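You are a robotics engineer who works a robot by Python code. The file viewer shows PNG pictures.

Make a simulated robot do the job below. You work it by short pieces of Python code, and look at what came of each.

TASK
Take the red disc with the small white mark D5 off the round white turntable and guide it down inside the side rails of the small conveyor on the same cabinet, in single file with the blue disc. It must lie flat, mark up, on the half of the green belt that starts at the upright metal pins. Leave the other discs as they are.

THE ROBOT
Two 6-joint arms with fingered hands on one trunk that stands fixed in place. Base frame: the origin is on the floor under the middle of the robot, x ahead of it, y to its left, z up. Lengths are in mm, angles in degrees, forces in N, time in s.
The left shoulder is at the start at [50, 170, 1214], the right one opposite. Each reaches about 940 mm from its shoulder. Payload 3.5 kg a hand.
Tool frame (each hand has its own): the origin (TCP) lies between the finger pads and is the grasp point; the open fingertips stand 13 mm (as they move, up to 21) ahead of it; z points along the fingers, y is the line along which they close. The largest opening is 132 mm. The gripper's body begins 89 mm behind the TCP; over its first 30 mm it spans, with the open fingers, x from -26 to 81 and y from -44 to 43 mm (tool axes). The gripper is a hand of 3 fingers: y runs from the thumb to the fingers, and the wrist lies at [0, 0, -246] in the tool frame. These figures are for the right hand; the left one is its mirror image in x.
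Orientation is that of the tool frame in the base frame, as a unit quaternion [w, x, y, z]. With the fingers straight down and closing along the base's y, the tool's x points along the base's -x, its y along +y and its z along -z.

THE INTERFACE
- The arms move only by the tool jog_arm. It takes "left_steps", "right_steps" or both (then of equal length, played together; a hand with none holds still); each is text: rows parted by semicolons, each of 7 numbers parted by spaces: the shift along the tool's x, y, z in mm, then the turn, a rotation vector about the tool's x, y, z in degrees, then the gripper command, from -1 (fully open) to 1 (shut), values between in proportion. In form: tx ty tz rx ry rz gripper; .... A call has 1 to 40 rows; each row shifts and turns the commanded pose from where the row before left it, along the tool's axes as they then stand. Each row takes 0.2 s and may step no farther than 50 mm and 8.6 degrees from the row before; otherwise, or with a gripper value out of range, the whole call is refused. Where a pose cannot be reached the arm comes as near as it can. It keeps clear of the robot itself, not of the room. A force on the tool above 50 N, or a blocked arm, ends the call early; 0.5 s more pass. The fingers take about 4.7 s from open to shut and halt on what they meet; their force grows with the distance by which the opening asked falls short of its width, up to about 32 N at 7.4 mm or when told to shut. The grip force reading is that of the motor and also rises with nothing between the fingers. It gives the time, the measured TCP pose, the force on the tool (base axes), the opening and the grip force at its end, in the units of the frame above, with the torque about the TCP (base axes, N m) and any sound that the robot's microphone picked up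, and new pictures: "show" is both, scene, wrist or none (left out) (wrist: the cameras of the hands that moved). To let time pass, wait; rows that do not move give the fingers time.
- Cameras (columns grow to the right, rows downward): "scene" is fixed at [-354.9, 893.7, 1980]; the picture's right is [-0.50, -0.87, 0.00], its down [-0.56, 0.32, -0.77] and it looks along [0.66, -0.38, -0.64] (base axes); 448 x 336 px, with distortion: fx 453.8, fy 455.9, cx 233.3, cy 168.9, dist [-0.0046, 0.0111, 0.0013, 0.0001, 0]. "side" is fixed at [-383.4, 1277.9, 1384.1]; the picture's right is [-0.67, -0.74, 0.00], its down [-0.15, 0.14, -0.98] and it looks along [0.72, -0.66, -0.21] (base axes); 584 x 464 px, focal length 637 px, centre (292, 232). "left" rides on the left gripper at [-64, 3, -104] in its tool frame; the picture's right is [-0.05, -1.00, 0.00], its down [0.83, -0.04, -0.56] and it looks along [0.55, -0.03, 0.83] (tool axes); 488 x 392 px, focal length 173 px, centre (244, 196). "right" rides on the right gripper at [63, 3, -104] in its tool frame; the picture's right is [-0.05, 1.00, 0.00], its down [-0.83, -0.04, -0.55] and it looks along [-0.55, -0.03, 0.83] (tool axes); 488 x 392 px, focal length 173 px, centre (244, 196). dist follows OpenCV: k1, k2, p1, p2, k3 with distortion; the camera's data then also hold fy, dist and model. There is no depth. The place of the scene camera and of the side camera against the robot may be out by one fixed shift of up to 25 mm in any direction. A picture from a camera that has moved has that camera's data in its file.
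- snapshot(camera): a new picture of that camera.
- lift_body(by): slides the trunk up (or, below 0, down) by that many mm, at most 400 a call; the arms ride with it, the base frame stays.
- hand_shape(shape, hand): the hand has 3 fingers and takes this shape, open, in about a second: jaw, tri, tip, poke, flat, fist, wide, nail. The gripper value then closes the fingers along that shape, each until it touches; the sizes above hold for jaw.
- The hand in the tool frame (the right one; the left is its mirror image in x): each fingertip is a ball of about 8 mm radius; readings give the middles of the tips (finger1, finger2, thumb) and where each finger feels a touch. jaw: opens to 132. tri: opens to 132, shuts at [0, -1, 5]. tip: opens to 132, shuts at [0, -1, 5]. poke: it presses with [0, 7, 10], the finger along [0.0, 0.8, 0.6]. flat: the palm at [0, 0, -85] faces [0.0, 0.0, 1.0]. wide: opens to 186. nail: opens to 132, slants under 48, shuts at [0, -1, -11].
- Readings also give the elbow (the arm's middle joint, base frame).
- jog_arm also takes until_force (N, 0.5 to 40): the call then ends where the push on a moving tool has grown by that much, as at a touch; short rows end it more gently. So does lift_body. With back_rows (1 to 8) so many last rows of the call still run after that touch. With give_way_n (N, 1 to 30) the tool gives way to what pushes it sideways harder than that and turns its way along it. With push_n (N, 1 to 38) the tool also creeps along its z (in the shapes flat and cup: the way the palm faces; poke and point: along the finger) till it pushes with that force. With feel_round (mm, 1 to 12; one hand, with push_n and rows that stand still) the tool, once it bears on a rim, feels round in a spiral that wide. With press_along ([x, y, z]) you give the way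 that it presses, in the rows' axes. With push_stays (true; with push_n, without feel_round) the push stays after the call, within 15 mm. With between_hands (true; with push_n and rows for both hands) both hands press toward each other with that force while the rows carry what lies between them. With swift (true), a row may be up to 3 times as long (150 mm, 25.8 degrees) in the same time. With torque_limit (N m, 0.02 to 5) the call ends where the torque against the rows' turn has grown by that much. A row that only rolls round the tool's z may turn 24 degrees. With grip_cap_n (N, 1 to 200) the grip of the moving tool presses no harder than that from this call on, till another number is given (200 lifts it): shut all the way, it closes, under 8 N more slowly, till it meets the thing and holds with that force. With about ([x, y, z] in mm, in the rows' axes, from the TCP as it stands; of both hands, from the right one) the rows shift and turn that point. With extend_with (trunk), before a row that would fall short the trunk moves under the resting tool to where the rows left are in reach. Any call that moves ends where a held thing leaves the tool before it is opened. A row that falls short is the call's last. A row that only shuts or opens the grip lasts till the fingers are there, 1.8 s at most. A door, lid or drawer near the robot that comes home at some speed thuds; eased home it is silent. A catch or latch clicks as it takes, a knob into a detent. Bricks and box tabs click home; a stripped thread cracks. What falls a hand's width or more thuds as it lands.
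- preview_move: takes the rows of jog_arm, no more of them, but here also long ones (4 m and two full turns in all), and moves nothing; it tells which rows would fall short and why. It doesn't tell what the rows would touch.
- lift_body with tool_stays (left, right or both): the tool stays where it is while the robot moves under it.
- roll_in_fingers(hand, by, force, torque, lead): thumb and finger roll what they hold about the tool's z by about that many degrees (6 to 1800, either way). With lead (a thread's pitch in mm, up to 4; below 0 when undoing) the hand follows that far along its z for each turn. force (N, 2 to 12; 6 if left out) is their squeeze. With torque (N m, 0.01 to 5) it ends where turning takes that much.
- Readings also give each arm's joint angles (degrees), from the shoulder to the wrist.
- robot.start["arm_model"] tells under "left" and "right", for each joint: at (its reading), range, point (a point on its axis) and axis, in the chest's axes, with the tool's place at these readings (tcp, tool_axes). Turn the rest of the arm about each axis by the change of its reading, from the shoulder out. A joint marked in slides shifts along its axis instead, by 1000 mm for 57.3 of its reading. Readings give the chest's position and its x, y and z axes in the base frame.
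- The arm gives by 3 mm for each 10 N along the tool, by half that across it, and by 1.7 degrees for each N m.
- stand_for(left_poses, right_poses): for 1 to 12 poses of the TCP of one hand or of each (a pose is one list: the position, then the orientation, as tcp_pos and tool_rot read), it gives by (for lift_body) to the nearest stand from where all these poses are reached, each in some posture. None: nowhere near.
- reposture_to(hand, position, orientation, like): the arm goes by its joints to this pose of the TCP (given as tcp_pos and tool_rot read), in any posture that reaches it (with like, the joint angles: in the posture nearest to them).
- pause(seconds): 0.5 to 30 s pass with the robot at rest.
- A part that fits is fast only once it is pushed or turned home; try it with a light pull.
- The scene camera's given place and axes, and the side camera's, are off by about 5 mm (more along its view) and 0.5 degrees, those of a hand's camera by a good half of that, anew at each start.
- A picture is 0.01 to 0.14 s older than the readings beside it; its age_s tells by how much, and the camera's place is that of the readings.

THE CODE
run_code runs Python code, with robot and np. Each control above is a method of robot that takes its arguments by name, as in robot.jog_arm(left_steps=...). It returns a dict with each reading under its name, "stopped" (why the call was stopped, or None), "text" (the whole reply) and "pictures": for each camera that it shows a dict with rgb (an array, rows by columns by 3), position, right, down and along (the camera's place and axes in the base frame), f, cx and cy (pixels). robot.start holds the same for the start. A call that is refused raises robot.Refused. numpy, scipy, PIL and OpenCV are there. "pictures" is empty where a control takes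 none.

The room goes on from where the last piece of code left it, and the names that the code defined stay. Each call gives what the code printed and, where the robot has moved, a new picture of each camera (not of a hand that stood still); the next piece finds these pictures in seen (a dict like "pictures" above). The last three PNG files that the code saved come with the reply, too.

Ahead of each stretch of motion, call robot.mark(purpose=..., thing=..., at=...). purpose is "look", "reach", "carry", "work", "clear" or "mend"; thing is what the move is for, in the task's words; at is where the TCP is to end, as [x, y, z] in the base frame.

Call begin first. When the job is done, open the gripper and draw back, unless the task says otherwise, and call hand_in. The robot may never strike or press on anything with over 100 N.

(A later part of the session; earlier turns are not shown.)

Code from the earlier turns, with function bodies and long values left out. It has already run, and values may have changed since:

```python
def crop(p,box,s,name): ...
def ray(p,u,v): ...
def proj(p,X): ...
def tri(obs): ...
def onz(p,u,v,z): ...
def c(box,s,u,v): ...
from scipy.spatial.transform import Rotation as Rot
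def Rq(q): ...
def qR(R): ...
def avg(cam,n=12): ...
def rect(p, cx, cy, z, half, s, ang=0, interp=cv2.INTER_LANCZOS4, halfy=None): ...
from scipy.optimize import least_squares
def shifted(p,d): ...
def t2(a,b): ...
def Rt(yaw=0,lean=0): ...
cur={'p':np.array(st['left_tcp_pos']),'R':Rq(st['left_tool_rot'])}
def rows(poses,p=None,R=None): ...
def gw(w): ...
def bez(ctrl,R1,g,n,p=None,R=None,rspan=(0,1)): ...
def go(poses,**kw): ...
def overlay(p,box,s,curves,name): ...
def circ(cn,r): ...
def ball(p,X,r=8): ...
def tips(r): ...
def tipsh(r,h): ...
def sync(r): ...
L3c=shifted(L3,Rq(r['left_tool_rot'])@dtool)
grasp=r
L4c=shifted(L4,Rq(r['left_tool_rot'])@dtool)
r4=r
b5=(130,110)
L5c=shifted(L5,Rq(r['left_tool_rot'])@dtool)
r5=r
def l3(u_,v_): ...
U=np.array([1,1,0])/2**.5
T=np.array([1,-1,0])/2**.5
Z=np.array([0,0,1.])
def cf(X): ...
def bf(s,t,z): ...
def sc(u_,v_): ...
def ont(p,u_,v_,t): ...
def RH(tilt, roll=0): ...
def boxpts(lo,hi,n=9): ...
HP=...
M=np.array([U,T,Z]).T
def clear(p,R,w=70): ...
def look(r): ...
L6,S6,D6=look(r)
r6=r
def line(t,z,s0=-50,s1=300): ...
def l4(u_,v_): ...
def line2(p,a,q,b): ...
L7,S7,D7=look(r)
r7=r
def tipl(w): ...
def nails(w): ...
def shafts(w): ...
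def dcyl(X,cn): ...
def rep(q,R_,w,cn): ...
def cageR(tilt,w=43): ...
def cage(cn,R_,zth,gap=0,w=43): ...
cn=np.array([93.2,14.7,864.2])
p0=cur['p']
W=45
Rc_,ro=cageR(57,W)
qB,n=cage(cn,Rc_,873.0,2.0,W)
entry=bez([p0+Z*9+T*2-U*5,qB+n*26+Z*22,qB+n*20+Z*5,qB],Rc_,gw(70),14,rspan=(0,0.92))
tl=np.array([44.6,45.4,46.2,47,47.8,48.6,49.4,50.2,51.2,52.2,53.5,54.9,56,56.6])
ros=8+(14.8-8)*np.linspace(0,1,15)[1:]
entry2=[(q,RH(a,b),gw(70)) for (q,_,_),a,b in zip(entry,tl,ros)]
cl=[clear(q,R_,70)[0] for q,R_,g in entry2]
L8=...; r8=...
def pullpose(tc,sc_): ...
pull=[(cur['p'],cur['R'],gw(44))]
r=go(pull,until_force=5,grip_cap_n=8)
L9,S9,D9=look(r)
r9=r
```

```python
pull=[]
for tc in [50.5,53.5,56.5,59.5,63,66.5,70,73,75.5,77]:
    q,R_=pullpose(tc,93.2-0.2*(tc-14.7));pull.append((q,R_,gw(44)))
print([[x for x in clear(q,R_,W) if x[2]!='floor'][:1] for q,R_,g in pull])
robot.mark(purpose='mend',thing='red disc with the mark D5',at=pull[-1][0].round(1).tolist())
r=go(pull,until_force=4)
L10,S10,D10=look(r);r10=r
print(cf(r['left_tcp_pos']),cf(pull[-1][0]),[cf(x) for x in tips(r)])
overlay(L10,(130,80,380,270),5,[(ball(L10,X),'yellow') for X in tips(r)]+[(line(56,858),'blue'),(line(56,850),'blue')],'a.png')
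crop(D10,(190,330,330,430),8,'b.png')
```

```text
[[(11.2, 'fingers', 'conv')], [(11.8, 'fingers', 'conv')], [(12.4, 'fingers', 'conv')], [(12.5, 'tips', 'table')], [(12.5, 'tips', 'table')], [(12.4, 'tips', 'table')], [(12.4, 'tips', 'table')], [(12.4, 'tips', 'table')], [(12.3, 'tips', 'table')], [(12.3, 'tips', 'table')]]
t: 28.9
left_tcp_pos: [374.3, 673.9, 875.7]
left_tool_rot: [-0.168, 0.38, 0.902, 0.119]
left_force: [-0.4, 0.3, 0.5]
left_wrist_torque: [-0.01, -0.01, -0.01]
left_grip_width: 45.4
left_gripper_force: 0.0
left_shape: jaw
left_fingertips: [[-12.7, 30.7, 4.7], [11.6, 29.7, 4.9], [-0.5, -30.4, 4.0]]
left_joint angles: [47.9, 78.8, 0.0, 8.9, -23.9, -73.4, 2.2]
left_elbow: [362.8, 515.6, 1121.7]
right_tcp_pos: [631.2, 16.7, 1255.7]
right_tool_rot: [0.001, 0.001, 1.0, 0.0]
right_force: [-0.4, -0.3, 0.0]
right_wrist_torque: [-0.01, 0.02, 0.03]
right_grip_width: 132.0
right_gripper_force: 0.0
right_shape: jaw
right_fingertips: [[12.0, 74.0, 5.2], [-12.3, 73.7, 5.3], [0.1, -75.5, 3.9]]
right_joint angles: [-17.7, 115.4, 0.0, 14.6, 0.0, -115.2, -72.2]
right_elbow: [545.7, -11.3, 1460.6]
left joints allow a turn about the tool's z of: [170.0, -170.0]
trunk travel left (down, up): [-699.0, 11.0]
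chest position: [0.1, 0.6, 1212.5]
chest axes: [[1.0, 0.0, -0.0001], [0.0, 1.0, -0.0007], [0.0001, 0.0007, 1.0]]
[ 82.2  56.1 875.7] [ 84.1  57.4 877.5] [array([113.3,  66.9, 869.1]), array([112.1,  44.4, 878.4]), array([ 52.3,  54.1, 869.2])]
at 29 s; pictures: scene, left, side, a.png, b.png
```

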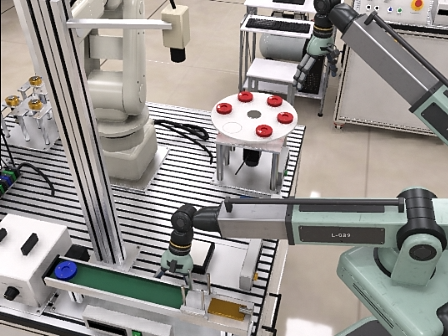

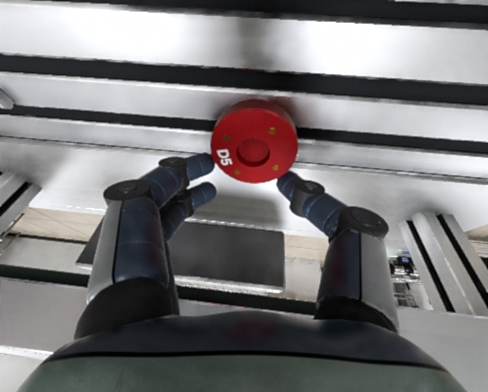

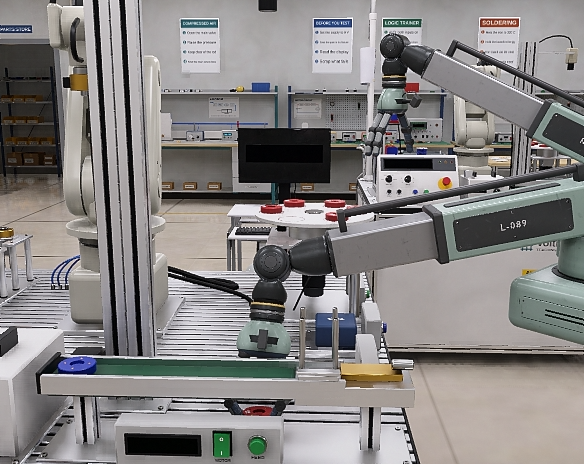

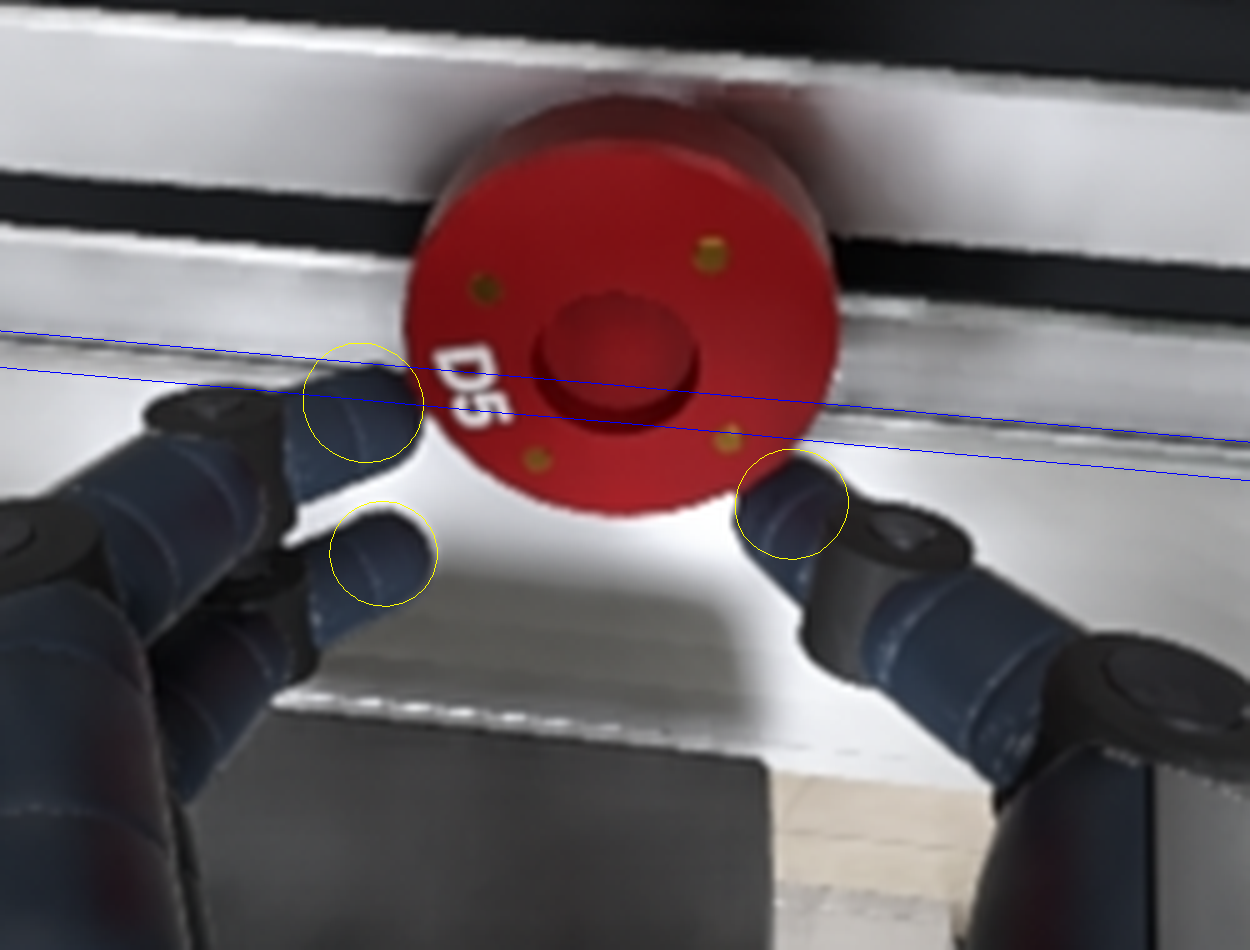

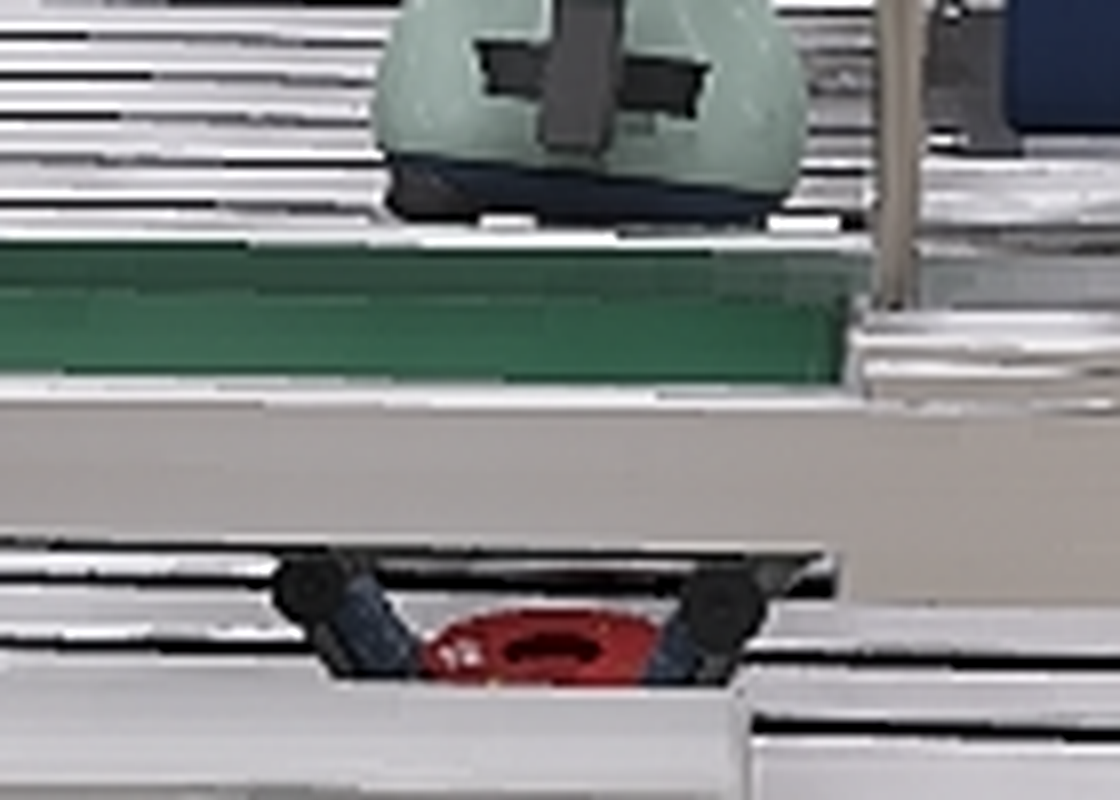

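```python
def dots(p,guess):
    out=[];G=p['rgbf'][...,1]-p['rgbf'][...,2]
    for u_,v_ in guess:
        for it in range(3):
            i,j=int(round(v_)),int(round(u_));w=G[i-4:i+5,j-4:j+5].copy();w-=np.median(np.r_[w[0],w[-1],w[:,0],w[:,-1]]);w=np.maximum(0,w-0.3*w.max())
            yy,xx=np.mgrid[i-4:i+5,j-4:j+5];u_,v_=(w*xx).sum()/w.sum(),(w*yy).sum()/w.sum()
        out.append((u_,v_))
    return np.array(out)
def fitdisc(p,uv,z0,rad=18.85):
    X0=np.array([onz(p,*a,z0) for a in uv]);m=X0.mean(0);d=X0-m;a0=np.arctan2(d[0,1],d[0,0]);sg=np.sign(np.cross(d[0],d[1])[2])
    def pts(x):
        a=x[5]+sg*np.arange(4)*np.pi/2
        return x[:3]+Rot.from_rotvec([x[3],x[4],0]).apply(rad*np.c_[np.cos(a),np.sin(a),0*a])
    s=least_squares(lambda x:(proj(p,pts(x))-uv).ravel(),[*m,0,0,a0],x_scale=[1,1,1,.02,.02,.02])
    return s.x[:3],Rot.from_rotvec([s.x[3],s.x[4],0]).apply(Z),np.abs(s.fun).max()
g3=[c(b5,5,*a) for a in[(498,258),(686,303),(632,460),(460,425)]]
uv3=dots(L3c,g3);m,nn,e=fitdisc(L3c,uv3,1113);print(uv3.round(2),m.round(1),np.degrees(nn[:2]).round(1),e)
uv10=dots(L10,[c((130,80),5,*a) for a in[(485,288),(711,255),(728,437),(537,459)]]);m10,n10,e=fitdisc(L10,uv10,866);print(cf(m10),np.degrees(n10@M)[:2].round(1),e)
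uv9=dots(L9,[c((130,80),5,*a) for a in[(470,346),(703,335),(732,456),(541,460)]]);m,nn,e=fitdisc(L9,uv9,870);print(cf(m),np.degrees(nn@M)[:2].round(1),e)
for L,rr in((L3c,grasp),(L4c,r4),(L5c,r5),(L6,r6),(L7,r7),(L8,r8),(L9,r9),(L10,r10)):
    print((Rq(rr['left_tool_rot']).T@(L['position']-rr['left_tcp_pos'])).round(1))
def edges(p,col,lo,hi):
    g=p['rgbf'].mean(2)[lo:hi,col-1:col+2].mean(1)-110;i=np.where(g[:-1]*g[1:]<0)[0];return (lo+i+g[i]/(g[i]-g[i+1])).round(1)
e10=edges(L10,330,0,160);e8=edges(L8,250,0,90);e9=edges(L9,330,0,120);print(e10,e8,e9)
for z in(848,850,852): print(z,[cf(onz(L10,330,v,z))[1] for v in e10],[cf(onz(L9,330,v,z))[1] for v in e9],[cf(onz(L8,250,v,z))[1] for v in e8])
```

```text
[[229.12 161.3 ]
 [266.77 170.24]
 [255.88 201.66]
 [221.7  194.64]] [ 730.7  163.8 1113.9] [-0.1 -1.1] 0.013650751091745406
[ 79.5  76.1 867.9] [-1.3  8.3] 0.06328170454071369
[ 85.   48.5 870.8] [-0.3  0.6] 0.05882119096648353
[ -60.5    4.6 -106. ]
[ -58.3    3.5 -106.8]
[ -60.1    4.7 -105.5]
[ -60.9    4.2 -108. ]
[ -59.6    3.2 -105.9]
[ -58.9    2.7 -106.4]
[ -59.7    4.4 -106.4]
[ -59.4    4.6 -107.1]
[ 20.5  74.4  95.  128.9 141.5] [41.] [18.7 33.7 99.2]
848 [np.float64(133.5), np.float64(114.4), np.float64(104.7), np.float64(84.1), np.float64(74.5)] [np.float64(105.8), np.float64(101.8), np.float64(75.5)] [np.float64(73.3)]
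850 [np.float64(133.9), np.float64(115.1), np.float64(105.6), np.float64(85.5), np.float64(76.1)] [np.float64(106.8), np.float64(102.7), np.float64(77.2)] [np.float64(75.5)]
852 [np.float64(134.2), np.float64(115.9), np.float64(106.6), np.float64(86.8), np.float64(77.6)] [np.float64(107.6), np.float64(103.8), np.float64(78.9)] [np.float64(77.8)]
at 29 s; pictures: none, as the robot has not moved
```

```python
cur['p']=bf(82.7,56.5,876.3)
Rg2=RH(7,1)
qg=bf(78.6,76.3,0);qg[2]=862.2-(Rg2@tipl(49)[2])[2];qg+=T*0.6
p0=cur['p'].copy();Rs=cur['R']
path=[(p0-U*0.7,Rs,gw(66)),(p0-U*2+T*0.5,Rs,gw(66))]+bez([p0-U*4+T*12,qg+Z*9,qg+Z*1.6],Rg2,gw(66),8,p=p0-U*2+T*0.5,rspan=(0,0.9))+[(qg+Z*0.8,Rg2,gw(66)),(qg,Rg2,gw(66))]
cn2=np.array([79.6,75.2,862.5])
for (q,R_,g),w in zip(path,[49,54,59,64]+[66]*8): print(cf(q),rep(q,R_,w,cn2))
print([cf(qg+Rg2@x) for x in tipl(49)])
robot.mark(purpose='mend',thing='red disc with the mark D5',at=qg.round(1).tolist())
r=go(path,until_force=2.5)
L11,S11,D11=look(r);r11=r
print(cf(r['left_tcp_pos']),cf(qg),[cf(x) for x in tips(r)])
overlay(L11,(130,80,380,270),5,[(ball(L11,X),'yellow') for X in tips(r)]+[(line(56,858),'blue')],'a.png')
```

```text
[ 82.   56.5 876.3] ('nail z 858.7 disc 0.5', [(3.7, 'tips', 'floor'), (11.3, 'tips', 'table')])
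[ 80.7  57.  876.3] ('nail z 858.7 disc 1.5', [(3.5, 'tips', 'floor'), (11.5, 'tips', 'table')])
[ 80.4  58.5 876.3] ('nail z 858.7 disc 3.4', [(3.4, 'tips', 'floor'), (11.6, 'tips', 'table')])
[ 80.   61.3 876.2] ('nail z 859.0 disc 5.1', [(3.8, 'tips', 'floor'), (11.6, 'tips', 'table')])
[ 79.5  64.9 876.1] ('nail z 859.3 disc 5.4', [(5.4, 'tips', 'floor'), (11.7, 'tips', 'table'), (15.4, 'bracket', 'conv')])
[ 79.1  68.9 875.6] ('nail z 859.4 disc 5.2', [(8.1, 'tips', 'floor'), (11.4, 'tips', 'table'), (14.3, 'bracket', 'conv')])
[ 78.8  72.8 874.4] ('nail z 858.9 disc 5.5', [(7.3, 'tips', 'floor'), (10.3, 'tips', 'table'), (13.1, 'bracket', 'conv')])
[ 78.6  75.7 872.2] ('nail z 857.4 disc 6.1', [(5.5, 'tips', 'floor'), (8.2, 'tips', 'table'), (11.5, 'bracket', 'conv')])
[ 78.6  76.8 869.7] ('nail z 855.0 disc 6.1', [(3.8, 'tips', 'floor'), (5.7, 'tips', 'table'), (10.2, 'bracket', 'conv')])
[ 78.6  76.9 868.1] ('nail z 853.4 disc 6.0', [(2.9, 'tips', 'floor'), (4.1, 'tips', 'table'), (10.4, 'bracket', 'conv')])
[ 78.6  76.9 867.3] ('nail z 852.6 disc 6.0', [(2.4, 'tips', 'floor'), (3.3, 'tips', 'table'), (10.4, 'bracket', 'conv')])
[ 78.6  76.9 866.5] ('nail z 851.8 disc 6.0', [(1.9, 'tips', 'floor'), (2.5, 'tips', 'table'), (10.4, 'bracket', 'conv')])
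[array([110.9,  88.5, 860.2]), array([111.2,  64.4, 863. ]), array([ 45.5,  76.4, 862.2])]
t: 32.1
left_tcp_pos: [386.3, 656.9, 866.9]
left_tool_rot: [-0.053, 0.381, 0.922, 0.031]
left_force: [0.3, -0.2, 0.3]
left_wrist_torque: [-0.01, 0.0, 0.01]
left_grip_width: 65.2
left_gripper_force: 0.0
left_shape: jaw
left_fingertips: [[-12.3, 40.2, 5.7], [12.3, 39.7, 4.8], [-0.2, -42.3, 3.1]]
left_joint angles: [52.5, 80.1, 0.0, 9.8, -7.0, -78.2, -6.0]
left_elbow: [342.4, 550.9, 1130.8]
right_tcp_pos: [631.2, 16.8, 1255.7]
right_tool_rot: [0.001, 0.001, 1.0, 0.0]
right_force: [-0.6, -0.3, 0.6]
right_wrist_torque: [-0.01, 0.0, 0.01]
right_grip_width: 132.0
right_gripper_force: 0.1
right_shape: jaw
right_fingertips: [[12.0, 74.0, 5.2], [-12.3, 73.7, 5.3], [0.1, -75.5, 3.9]]
right_joint angles: [-17.7, 115.4, 0.0, 14.6, 0.1, -115.2, -72.2]
right_elbow: [545.7, -11.3, 1460.6]
left joints allow a turn about the tool's z of: [160.0, -170.0]
trunk travel left (down, up): [-699.0, 11.0]
chest position: [0.1, 0.6, 1212.5]
chest axes: [[1.0, 0.0, -0.0001], [0.0, 1.0, -0.0008], [0.0001, 0.0008, 1.0]]
[ 78.6  76.7 866.9] [ 78.6  76.9 866.5] [array([119. ,  88.1, 860.4]), array([118.4,  63.8, 864.3]), array([ 36.4,  76.5, 863.1])]
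at 32 s; pictures: scene, left, side, a.png
```

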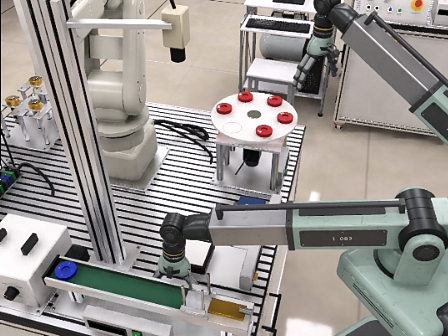

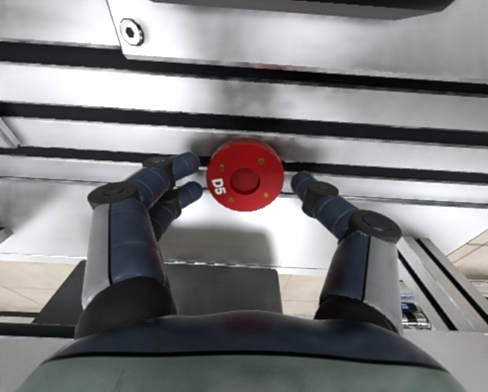

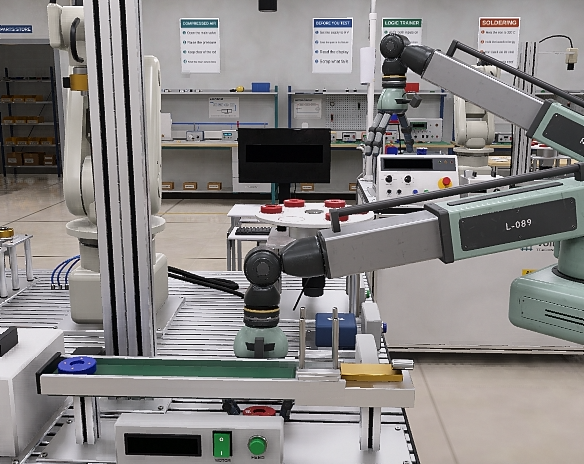

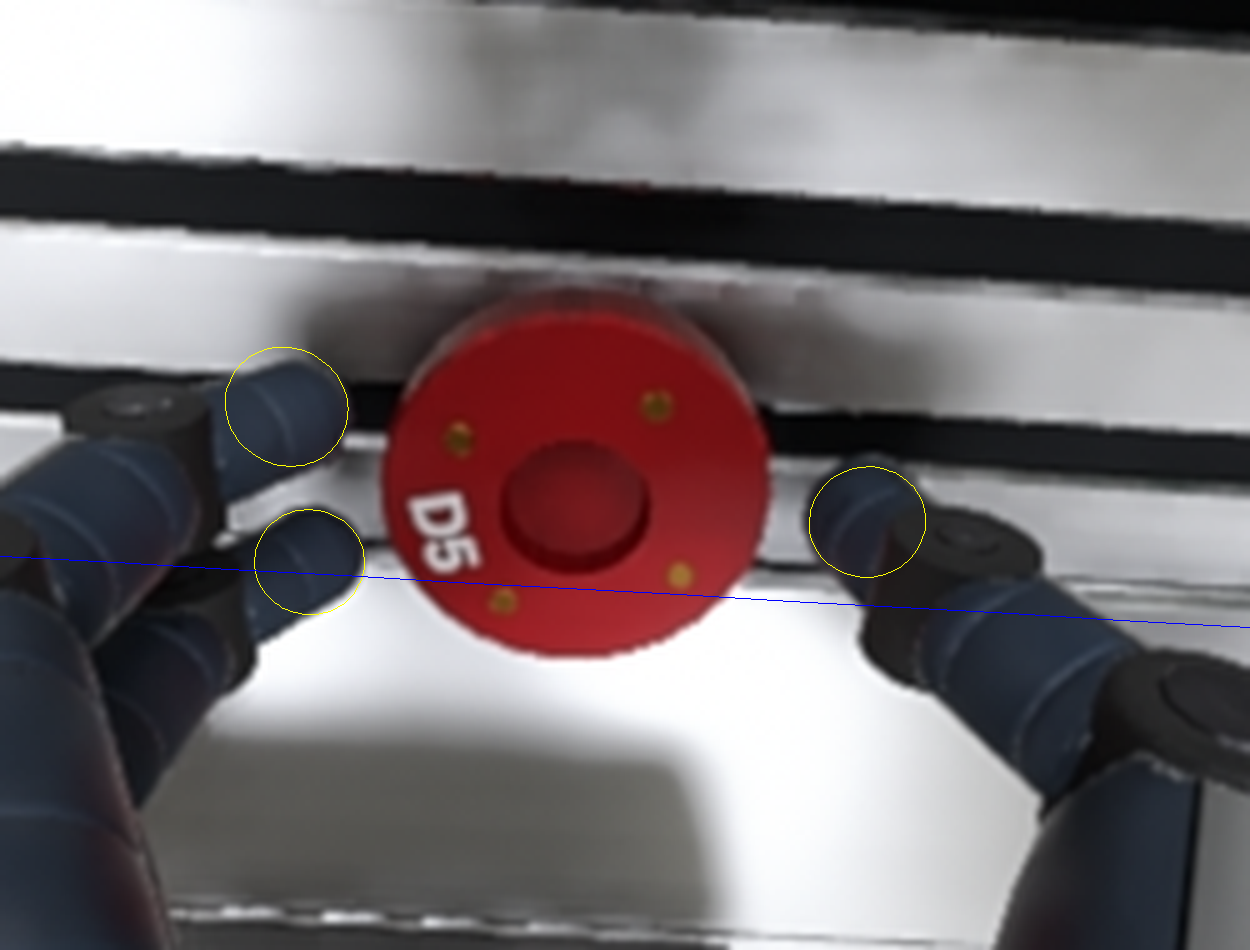

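```python
CAMT=np.array([-59.7,4.0,-106.5])
def intool(L,rr,uv,z0):
    m,nn,e=fitdisc(L,uv,z0);R_=Rq(rr['left_tool_rot'])
    return (R_.T@(m-L['position'])+CAMT),R_.T@nn,m,nn
a=intool(L3c,grasp,uv3,1113);print('first grip',a[0].round(1),np.degrees(a[1][:2]).round(1))
uv11=dots(L11,[c((130,80),5,*a) for a in[(459,438),(657,406),(680,576),(503,601)]])
a=intool(L11,r11,uv11,867);print('now',a[0].round(1),np.degrees(a[1][:2]).round(1),cf(a[2]),np.degrees(a[3]@M)[:2].round(1))
print('tip depth under top',[round(float((a[0]-x)@a[1]),1) for x in tipl(49)])
```

```text
first grip [1.3 1.3 2.3] [-2.9 -1.4]
now [-0.6  0.6  0.2] [-1.1  1.4] [ 78.8  77.8 866.1] [0.4 8. ]
tip depth under top [4.3, 4.9, 4.5]
at 32 s; pictures: none, as the robot has not moved
```

```python
q=cur['p']-Z*1.0
robot.mark(purpose='mend',thing='red disc with the mark D5',at=q.round(1).tolist())
r=go([(q,Rg2,gw(60)),(q,Rg2,1)],grip_cap_n=16)
L12,S12,D12=look(r);r12=r
uv12=dots(L12,uv11);a=intool(L12,r12,uv12,867);print('now',a[0].round(1),np.degrees(a[1][:2]).round(1),cf(a[2]),np.degrees(a[3]@M)[:2].round(1))
print('tip depth under top',[round(float((a[0]-x)@a[1]),1) for x in tipl(49)])
crop(L12,(130,80,380,270),5,'a.png')
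for z in(978,980,983):
    print(z,'near rail outer, inner',cf(onz(L5c,*c((215,105),14,560,618),z)),cf(onz(L5c,*c((215,105),14,560,712),z)),'far inner',cf(onz(L5c,*l3(750,598),z)))
```

```text
t: 33.6
left_tcp_pos: [387.0, 656.2, 865.2]
left_tool_rot: [-0.053, 0.38, 0.923, 0.033]
left_force: [-0.2, -0.8, 0.6]
left_wrist_torque: [0.05, -0.07, 0.01]
left_grip_width: 47.4
left_gripper_force: 16.0
left_shape: jaw
left_fingertips: [[-11.8, 32.0, 4.9], [12.1, 32.6, 4.0], [0.7, -32.1, 4.6]]
left_touch: [[-9.8, 27.8, 6.0], [9.2, 26.2, 4.9], [0.1, -25.4, 4.3]]
left_joint angles: [52.4, 80.0, 0.0, 9.8, -7.0, -78.1, -5.9]
left_elbow: [345.6, 552.4, 1128.9]
right_tcp_pos: [631.1, 16.7, 1255.7]
right_tool_rot: [0.001, 0.001, 1.0, 0.0]
right_force: [-0.6, -0.1, -1.7]
right_wrist_torque: [-0.01, -0.02, -0.02]
right_grip_width: 132.0
right_gripper_force: 0.1
right_shape: jaw
right_fingertips: [[12.0, 74.0, 5.2], [-12.3, 73.7, 5.3], [0.1, -75.5, 3.9]]
right_joint angles: [-17.7, 115.4, 0.0, 14.6, 0.0, -115.2, -72.2]
right_elbow: [545.7, -11.3, 1460.6]
left joints allow a turn about the tool's z of: [160.0, -170.0]
trunk travel left (down, up): [-699.0, 11.0]
chest position: [0.1, 0.6, 1212.5]
chest axes: [[1.0, 0.0, -0.0001], [0.0, 1.0, -0.0007], [0.0001, 0.0007, 1.0]]
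now [ 0.3  1.1 -0.7] [-2.3 -0.1] [ 78.7  77.7 866.8] [-1.2  9.3]
tip depth under top [5.6, 6.8, 4.4]
978 near rail outer, inner [ 94.   36.8 978. ] [ 93.4  28.6 978. ] far inner [ 95.5 -33.4 978. ]
980 near rail outer, inner [ 94.2  37.3 980. ] [ 93.6  29.3 980. ] far inner [ 95.7 -32.2 980. ]
983 near rail outer, inner [ 94.5  38.2 983. ] [ 93.8  30.2 983. ] far inner [ 95.9 -30.4 983. ]
at 34 s; pictures: scene, left, side, a.png
```

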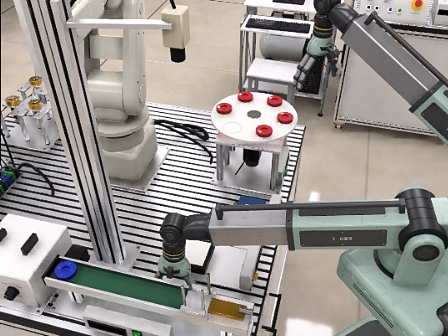

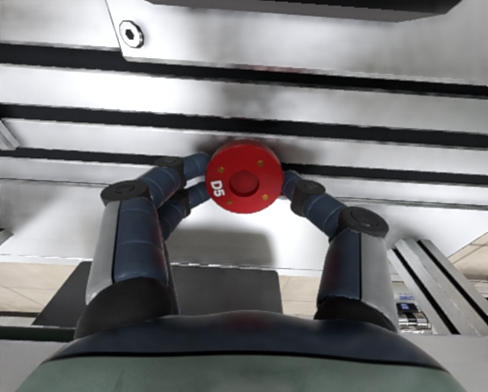

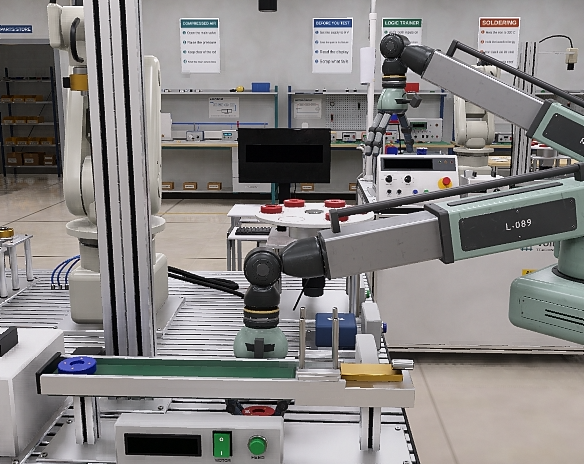

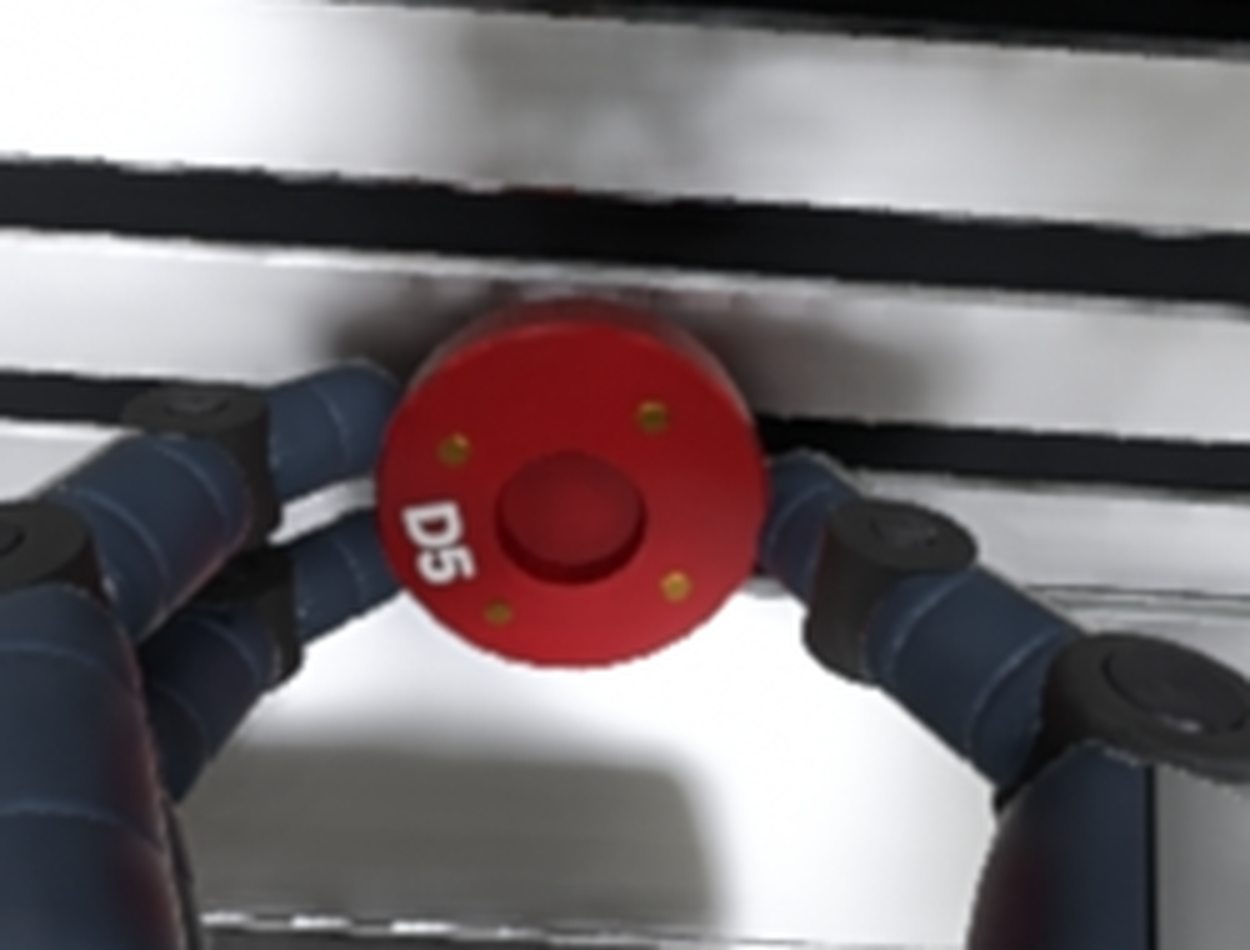

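```python
RP=RH(-1.7,0.7)
HP['disc']=np.vstack([circ([0,1,z],27.5) for z in(-0.5,11.5)])
hov=bf(100,-1,1003)
path=bez([bf(79,80,920),bf(98,105,1040),bf(100,10,1040),hov],RP,1,18,rspan=(0.2,0.85))
for q,R_,g in path: print(cf(q),clear(q,R_,48)[:2])
pv=robot.preview_move(left_steps=rows(path))['text'];print(pv)
if min(x[0] for q,R_,g in path for x in clear(q,R_,48) if x[2] in('conv','pins'))>7 and 'every row' in pv:
    robot.mark(purpose='carry',thing='red disc with the mark D5',at=hov.round(1).tolist())
    r=go(path)
    L13,S13,D13=look(r);r13=r
    uv13=dots(L13,uv12);a=intool(L13,r13,uv13,1003);print('now',a[0].round(1),np.degrees(a[1][:2]).round(1),cf(a[2]),np.degrees(a[3]@M)[:2].round(1),cf(r['left_tcp_pos']))
    overlay(L13,(0,40,488,290),3,[(line(t,980,0,330),'yellow') for t in(37.3,29.3,-32.2)],'a.png')
    crop(D13,(160,290,330,400),7,'b.png')
```

```text
[ 78.7  77.2 870.1] [(2.6, 'disc', 'floor'), (4.3, 'tips', 'floor')]
[ 78.9  77.8 877.3] [(9.8, 'disc', 'floor'), (10.4, 'tips', 'floor')]
[ 79.5  78.6 886.9] [(12.2, 'bracket', 'conv'), (19.4, 'disc', 'floor')]
[ 80.4  79.5 898.5] [(18.7, 'bracket', 'conv'), (21.4, 'fingers', 'conv')]
[ 81.6  80.4 911.8] [(20.5, 'fingers', 'conv'), (23.5, 'dist', 'conv')]
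[ 83.1  80.8 926.4] [(19.9, 'fingers', 'conv'), (22.0, 'dist', 'conv')]
[ 84.9  80.4 942.1] [(15.6, 'disc', 'conv'), (19.0, 'fingers', 'conv')]
[ 87.   78.8 958.3] [(12.6, 'disc', 'conv'), (18.2, 'dist', 'conv')]
[ 89.2  75.5 974.6] [(9.5, 'disc', 'conv'), (14.8, 'dist', 'conv')]
[ 91.6  70.  990.2] [(4.1, 'disc', 'conv'), (12.4, 'tips', 'conv')]
[  93.9   61.7 1004.1] [(11.9, 'disc', 'conv'), (13.8, 'tips', 'conv')]
[  96.1   50.5 1014.9] [(20.4, 'fingers', 'pins'), (21.0, 'tips', 'conv')]
[  97.8   37.2 1020.9] [(22.2, 'fingers', 'pins'), (26.8, 'tips', 'conv')]
[  99.    24.  1021.8] [(23.4, 'fingers', 'pins'), (27.5, 'tips', 'conv')]
[  99.6   12.9 1018.5] [(24.0, 'fingers', 'pins'), (24.3, 'tips', 'conv')]
[  99.9    5.1 1013. ] [(18.7, 'tips', 'conv'), (19.6, 'disc', 'conv')]
[1.0000e+02 7.0000e-01 1.0072e+03] [(12.9, 'tips', 'conv'), (13.8, 'disc', 'conv')]
[ 1.000e+02 -1.000e+00  1.003e+03] [(8.7, 'tips', 'conv'), (9.6, 'disc', 'conv')]
every row is in reach
left fingertips at the last pose, as now bent (base frame): [[379.0, 740.0, 999.0], [362.0, 757.0, 998.0], [325.0, 703.0, 999.0]]
at 34 s; pictures: scene, side
```

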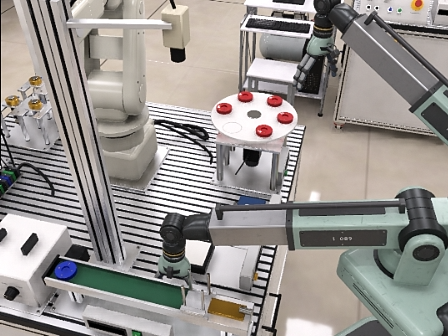

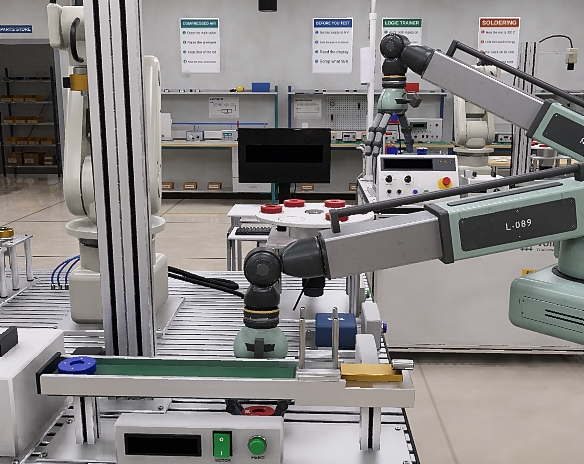

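```python
path=bez([bf(79,82,920),bf(98,130,1050),bf(100,12,1045),hov],RP,1,19,rspan=(0.2,0.85))
mc=min(x[0] for q,R_,g in path for x in clear(q,R_,48) if x[2] in('conv','pins'));print(mc)
pv=robot.preview_move(left_steps=rows(path))['text'];print(pv)
if mc>7 and 'every row' in pv:
    robot.mark(purpose='carry',thing='red disc with the mark D5',at=hov.round(1).tolist())
    r=go(path)
    L13,S13,D13=look(r);r13=r
    overlay(L13,(0,40,488,290),3,[(line(t,980,0,330),'yellow') for t in(37.3,29.3,-32.2)],'a.png')
    crop(D13,(160,290,330,400),7,'b.png')
    uv13=dots(L13,uv12);a=intool(L13,r13,uv13,1003);print('now',a[0].round(1),np.degrees(a[1][:2]).round(1),cf(a[2]),np.degrees(a[3]@M)[:2].round(1),cf(r['left_tcp_pos']))
```

```text
8.7
every row is in reach
left fingertips at the last pose, as now bent (base frame): [[379.0, 740.0, 999.0], [362.0, 757.0, 998.0], [325.0, 703.0, 999.0]]
t: 38.3
left_tcp_pos: [346.2, 729.4, 1004.0]
left_tool_rot: [0.015, 0.38, 0.925, 0.002]
left_force: [0.9, 0.8, -0.4]
left_wrist_torque: [0.0, 0.05, -0.02]
left_grip_width: 47.1
left_gripper_force: 15.6
left_shape: jaw
left_fingertips: [[-11.8, 32.0, 4.9], [12.1, 32.6, 4.0], [0.7, -32.1, 4.6]]
left_touch: [[-9.5, 27.3, 5.0], [9.0, 26.5, 5.4], [0.0, -25.6, 4.2]]
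left_joint angles: [62.6, 93.4, 0.0, 12.0, 1.6, -92.9, -17.3]
left_elbow: [294.0, 643.1, 1243.6]
right_tcp_pos: [631.1, 17.0, 1255.8]
right_tool_rot: [0.001, 0.001, 1.0, 0.0]
right_force: [0.3, 0.6, 0.0]
right_wrist_torque: [-0.02, 0.0, 0.01]
right_grip_width: 132.0
right_gripper_force: 0.0
right_shape: jaw
right_fingertips: [[12.0, 74.0, 5.2], [-12.3, 73.7, 5.3], [0.1, -75.5, 3.9]]
right_joint angles: [-17.7, 115.4, 0.0, 14.6, 0.0, -115.2, -72.2]
right_elbow: [545.7, -11.3, 1460.6]
left joints allow a turn about the tool's z of: [150.0, -190.0]
trunk travel left (down, up): [-699.0, 11.0]
chest position: [-0.0, 0.8, 1212.5]
chest axes: [[1.0, 0.0, 0.0], [0.0, 1.0, -0.0009], [0.0, 0.0009, 1.0]]
now [ 0.2  1.3 -1.5] [-1.   0.4] [ 1.0190e+02 -7.0000e-01  1.0048e+03] [-0.5 -0.5] [ 101.5   -3.  1004. ]
at 38 s; pictures: scene, left, side, a.png, b.png
```

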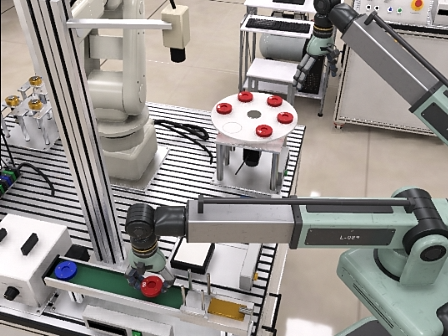

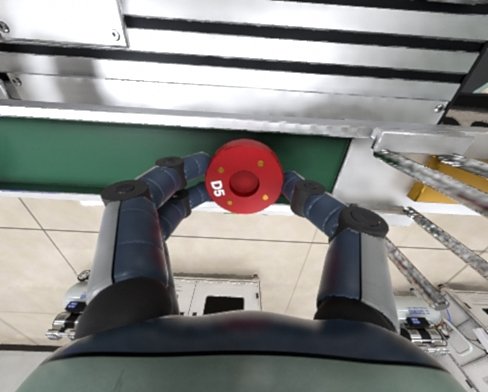

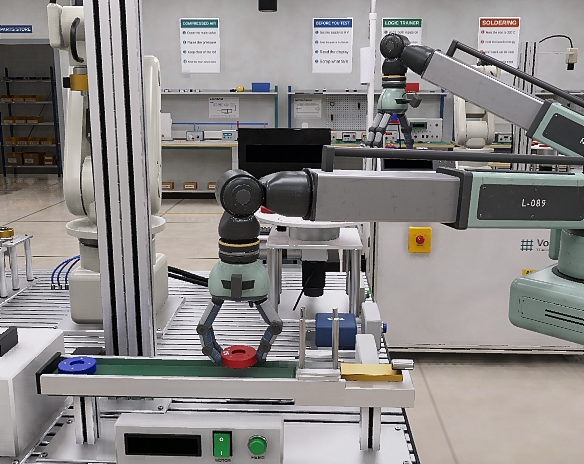

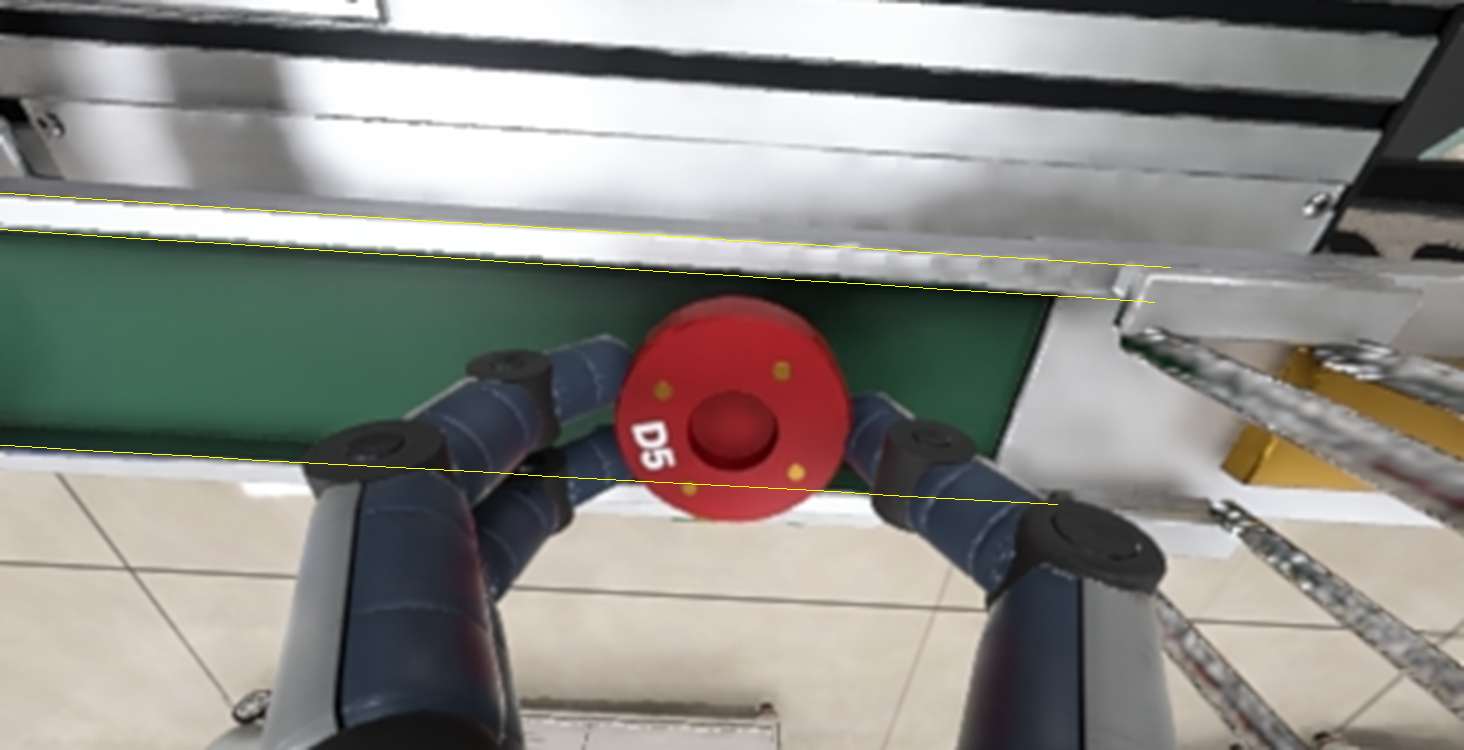

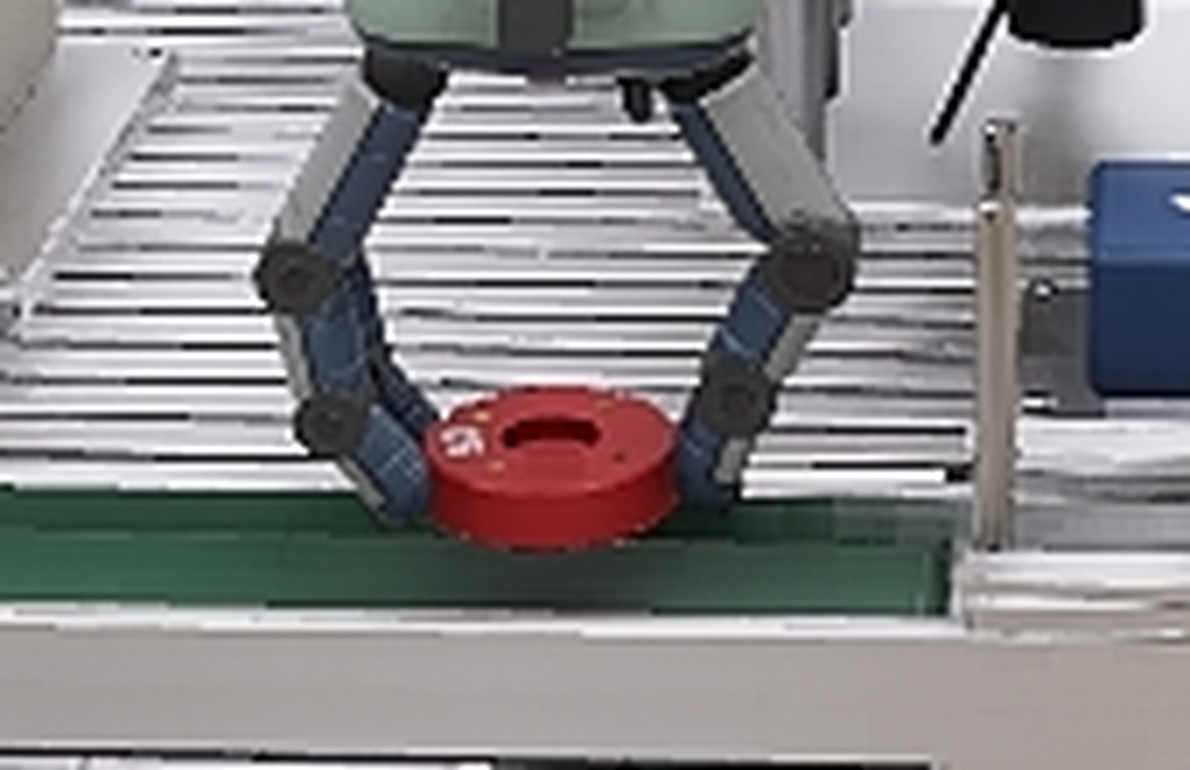

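```python
p0=cur['p'].copy()
dz=np.cumsum([2.5,3,3,2.5,2,1.6,1.3,1.1,1,1,1,1,1,1])
path=[(p0-Z*d-T*0.7*min(1,d/5),RP,1) for d in dz]
robot.mark(purpose='carry',thing='red disc with the mark D5',at=bf(101,-2,984).round(1).tolist())
r=go(path,until_force=2.5)
L14,S14,D14=look(r);r14=r
overlay(L14,(100,80,400,260),4,[(line(t,980,0,330),'yellow') for t in(37.3,29.3,-32.2)],'a.png')
crop(D14,(30,320,330,410),4,'b.png')
uv14=dots(L14,uv13);a=intool(L14,r14,uv14,985);print('now',a[0].round(1),np.degrees(a[1][:2]).round(1),cf(a[2]),np.degrees(a[3]@M)[:2].round(1),cf(r['left_tcp_pos']))
```

```text
t: 41.5
left_tcp_pos: [348.1, 726.1, 984.3]
left_tool_rot: [0.015, 0.381, 0.924, 0.001]
left_force: [0.8, 0.2, 0.9]
left_wrist_torque: [-0.04, 0.01, 0.04]
left_grip_width: 47.1
left_gripper_force: 16.4
left_shape: jaw
left_fingertips: [[-11.8, 32.0, 4.9], [12.1, 32.6, 4.0], [0.7, -32.1, 4.6]]
left_touch: [[-10.4, 26.9, 4.8], [9.5, 26.1, 4.8], [0.5, -27.2, 5.0]]
left_joint angles: [62.5, 91.6, 0.0, 12.0, 1.6, -91.3, -17.3]
left_elbow: [291.7, 640.6, 1229.6]
right_tcp_pos: [631.1, 16.8, 1255.7]
right_tool_rot: [0.001, 0.001, 1.0, 0.0]
right_force: [-0.2, 0.0, 0.3]
right_wrist_torque: [0.0, -0.01, 0.01]
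right_grip_width: 132.0
right_gripper_force: 0.0
right_shape: jaw
right_fingertips: [[12.0, 74.0, 5.2], [-12.3, 73.7, 5.3], [0.1, -75.5, 3.9]]
right_joint angles: [-17.7, 115.4, 0.0, 14.6, 0.0, -115.2, -72.2]
right_elbow: [545.7, -11.3, 1460.6]
left joints allow a turn about the tool's z of: [150.0, -190.0]
trunk travel left (down, up): [-699.0, 11.0]
chest position: [-0.0, 0.7, 1212.5]
chest axes: [[1.0, 0.0, 0.0], [0.0, 1.0, -0.0008], [0.0, 0.0008, 1.0]]
stopped in row 13 (left hand): the force on the tool changed by as much as was asked; the commanded pose now lies on the row's line, as far along as the tool got
now [ 0.4  1.2 -1.6] [-1.1  0.7] [100.8  -1.6 986.1] [-0.1 -0.4] [1.006e+02 7.000e-01 9.843e+02]
at 41 s; pictures: scene, left, side, a.png, b.png
```

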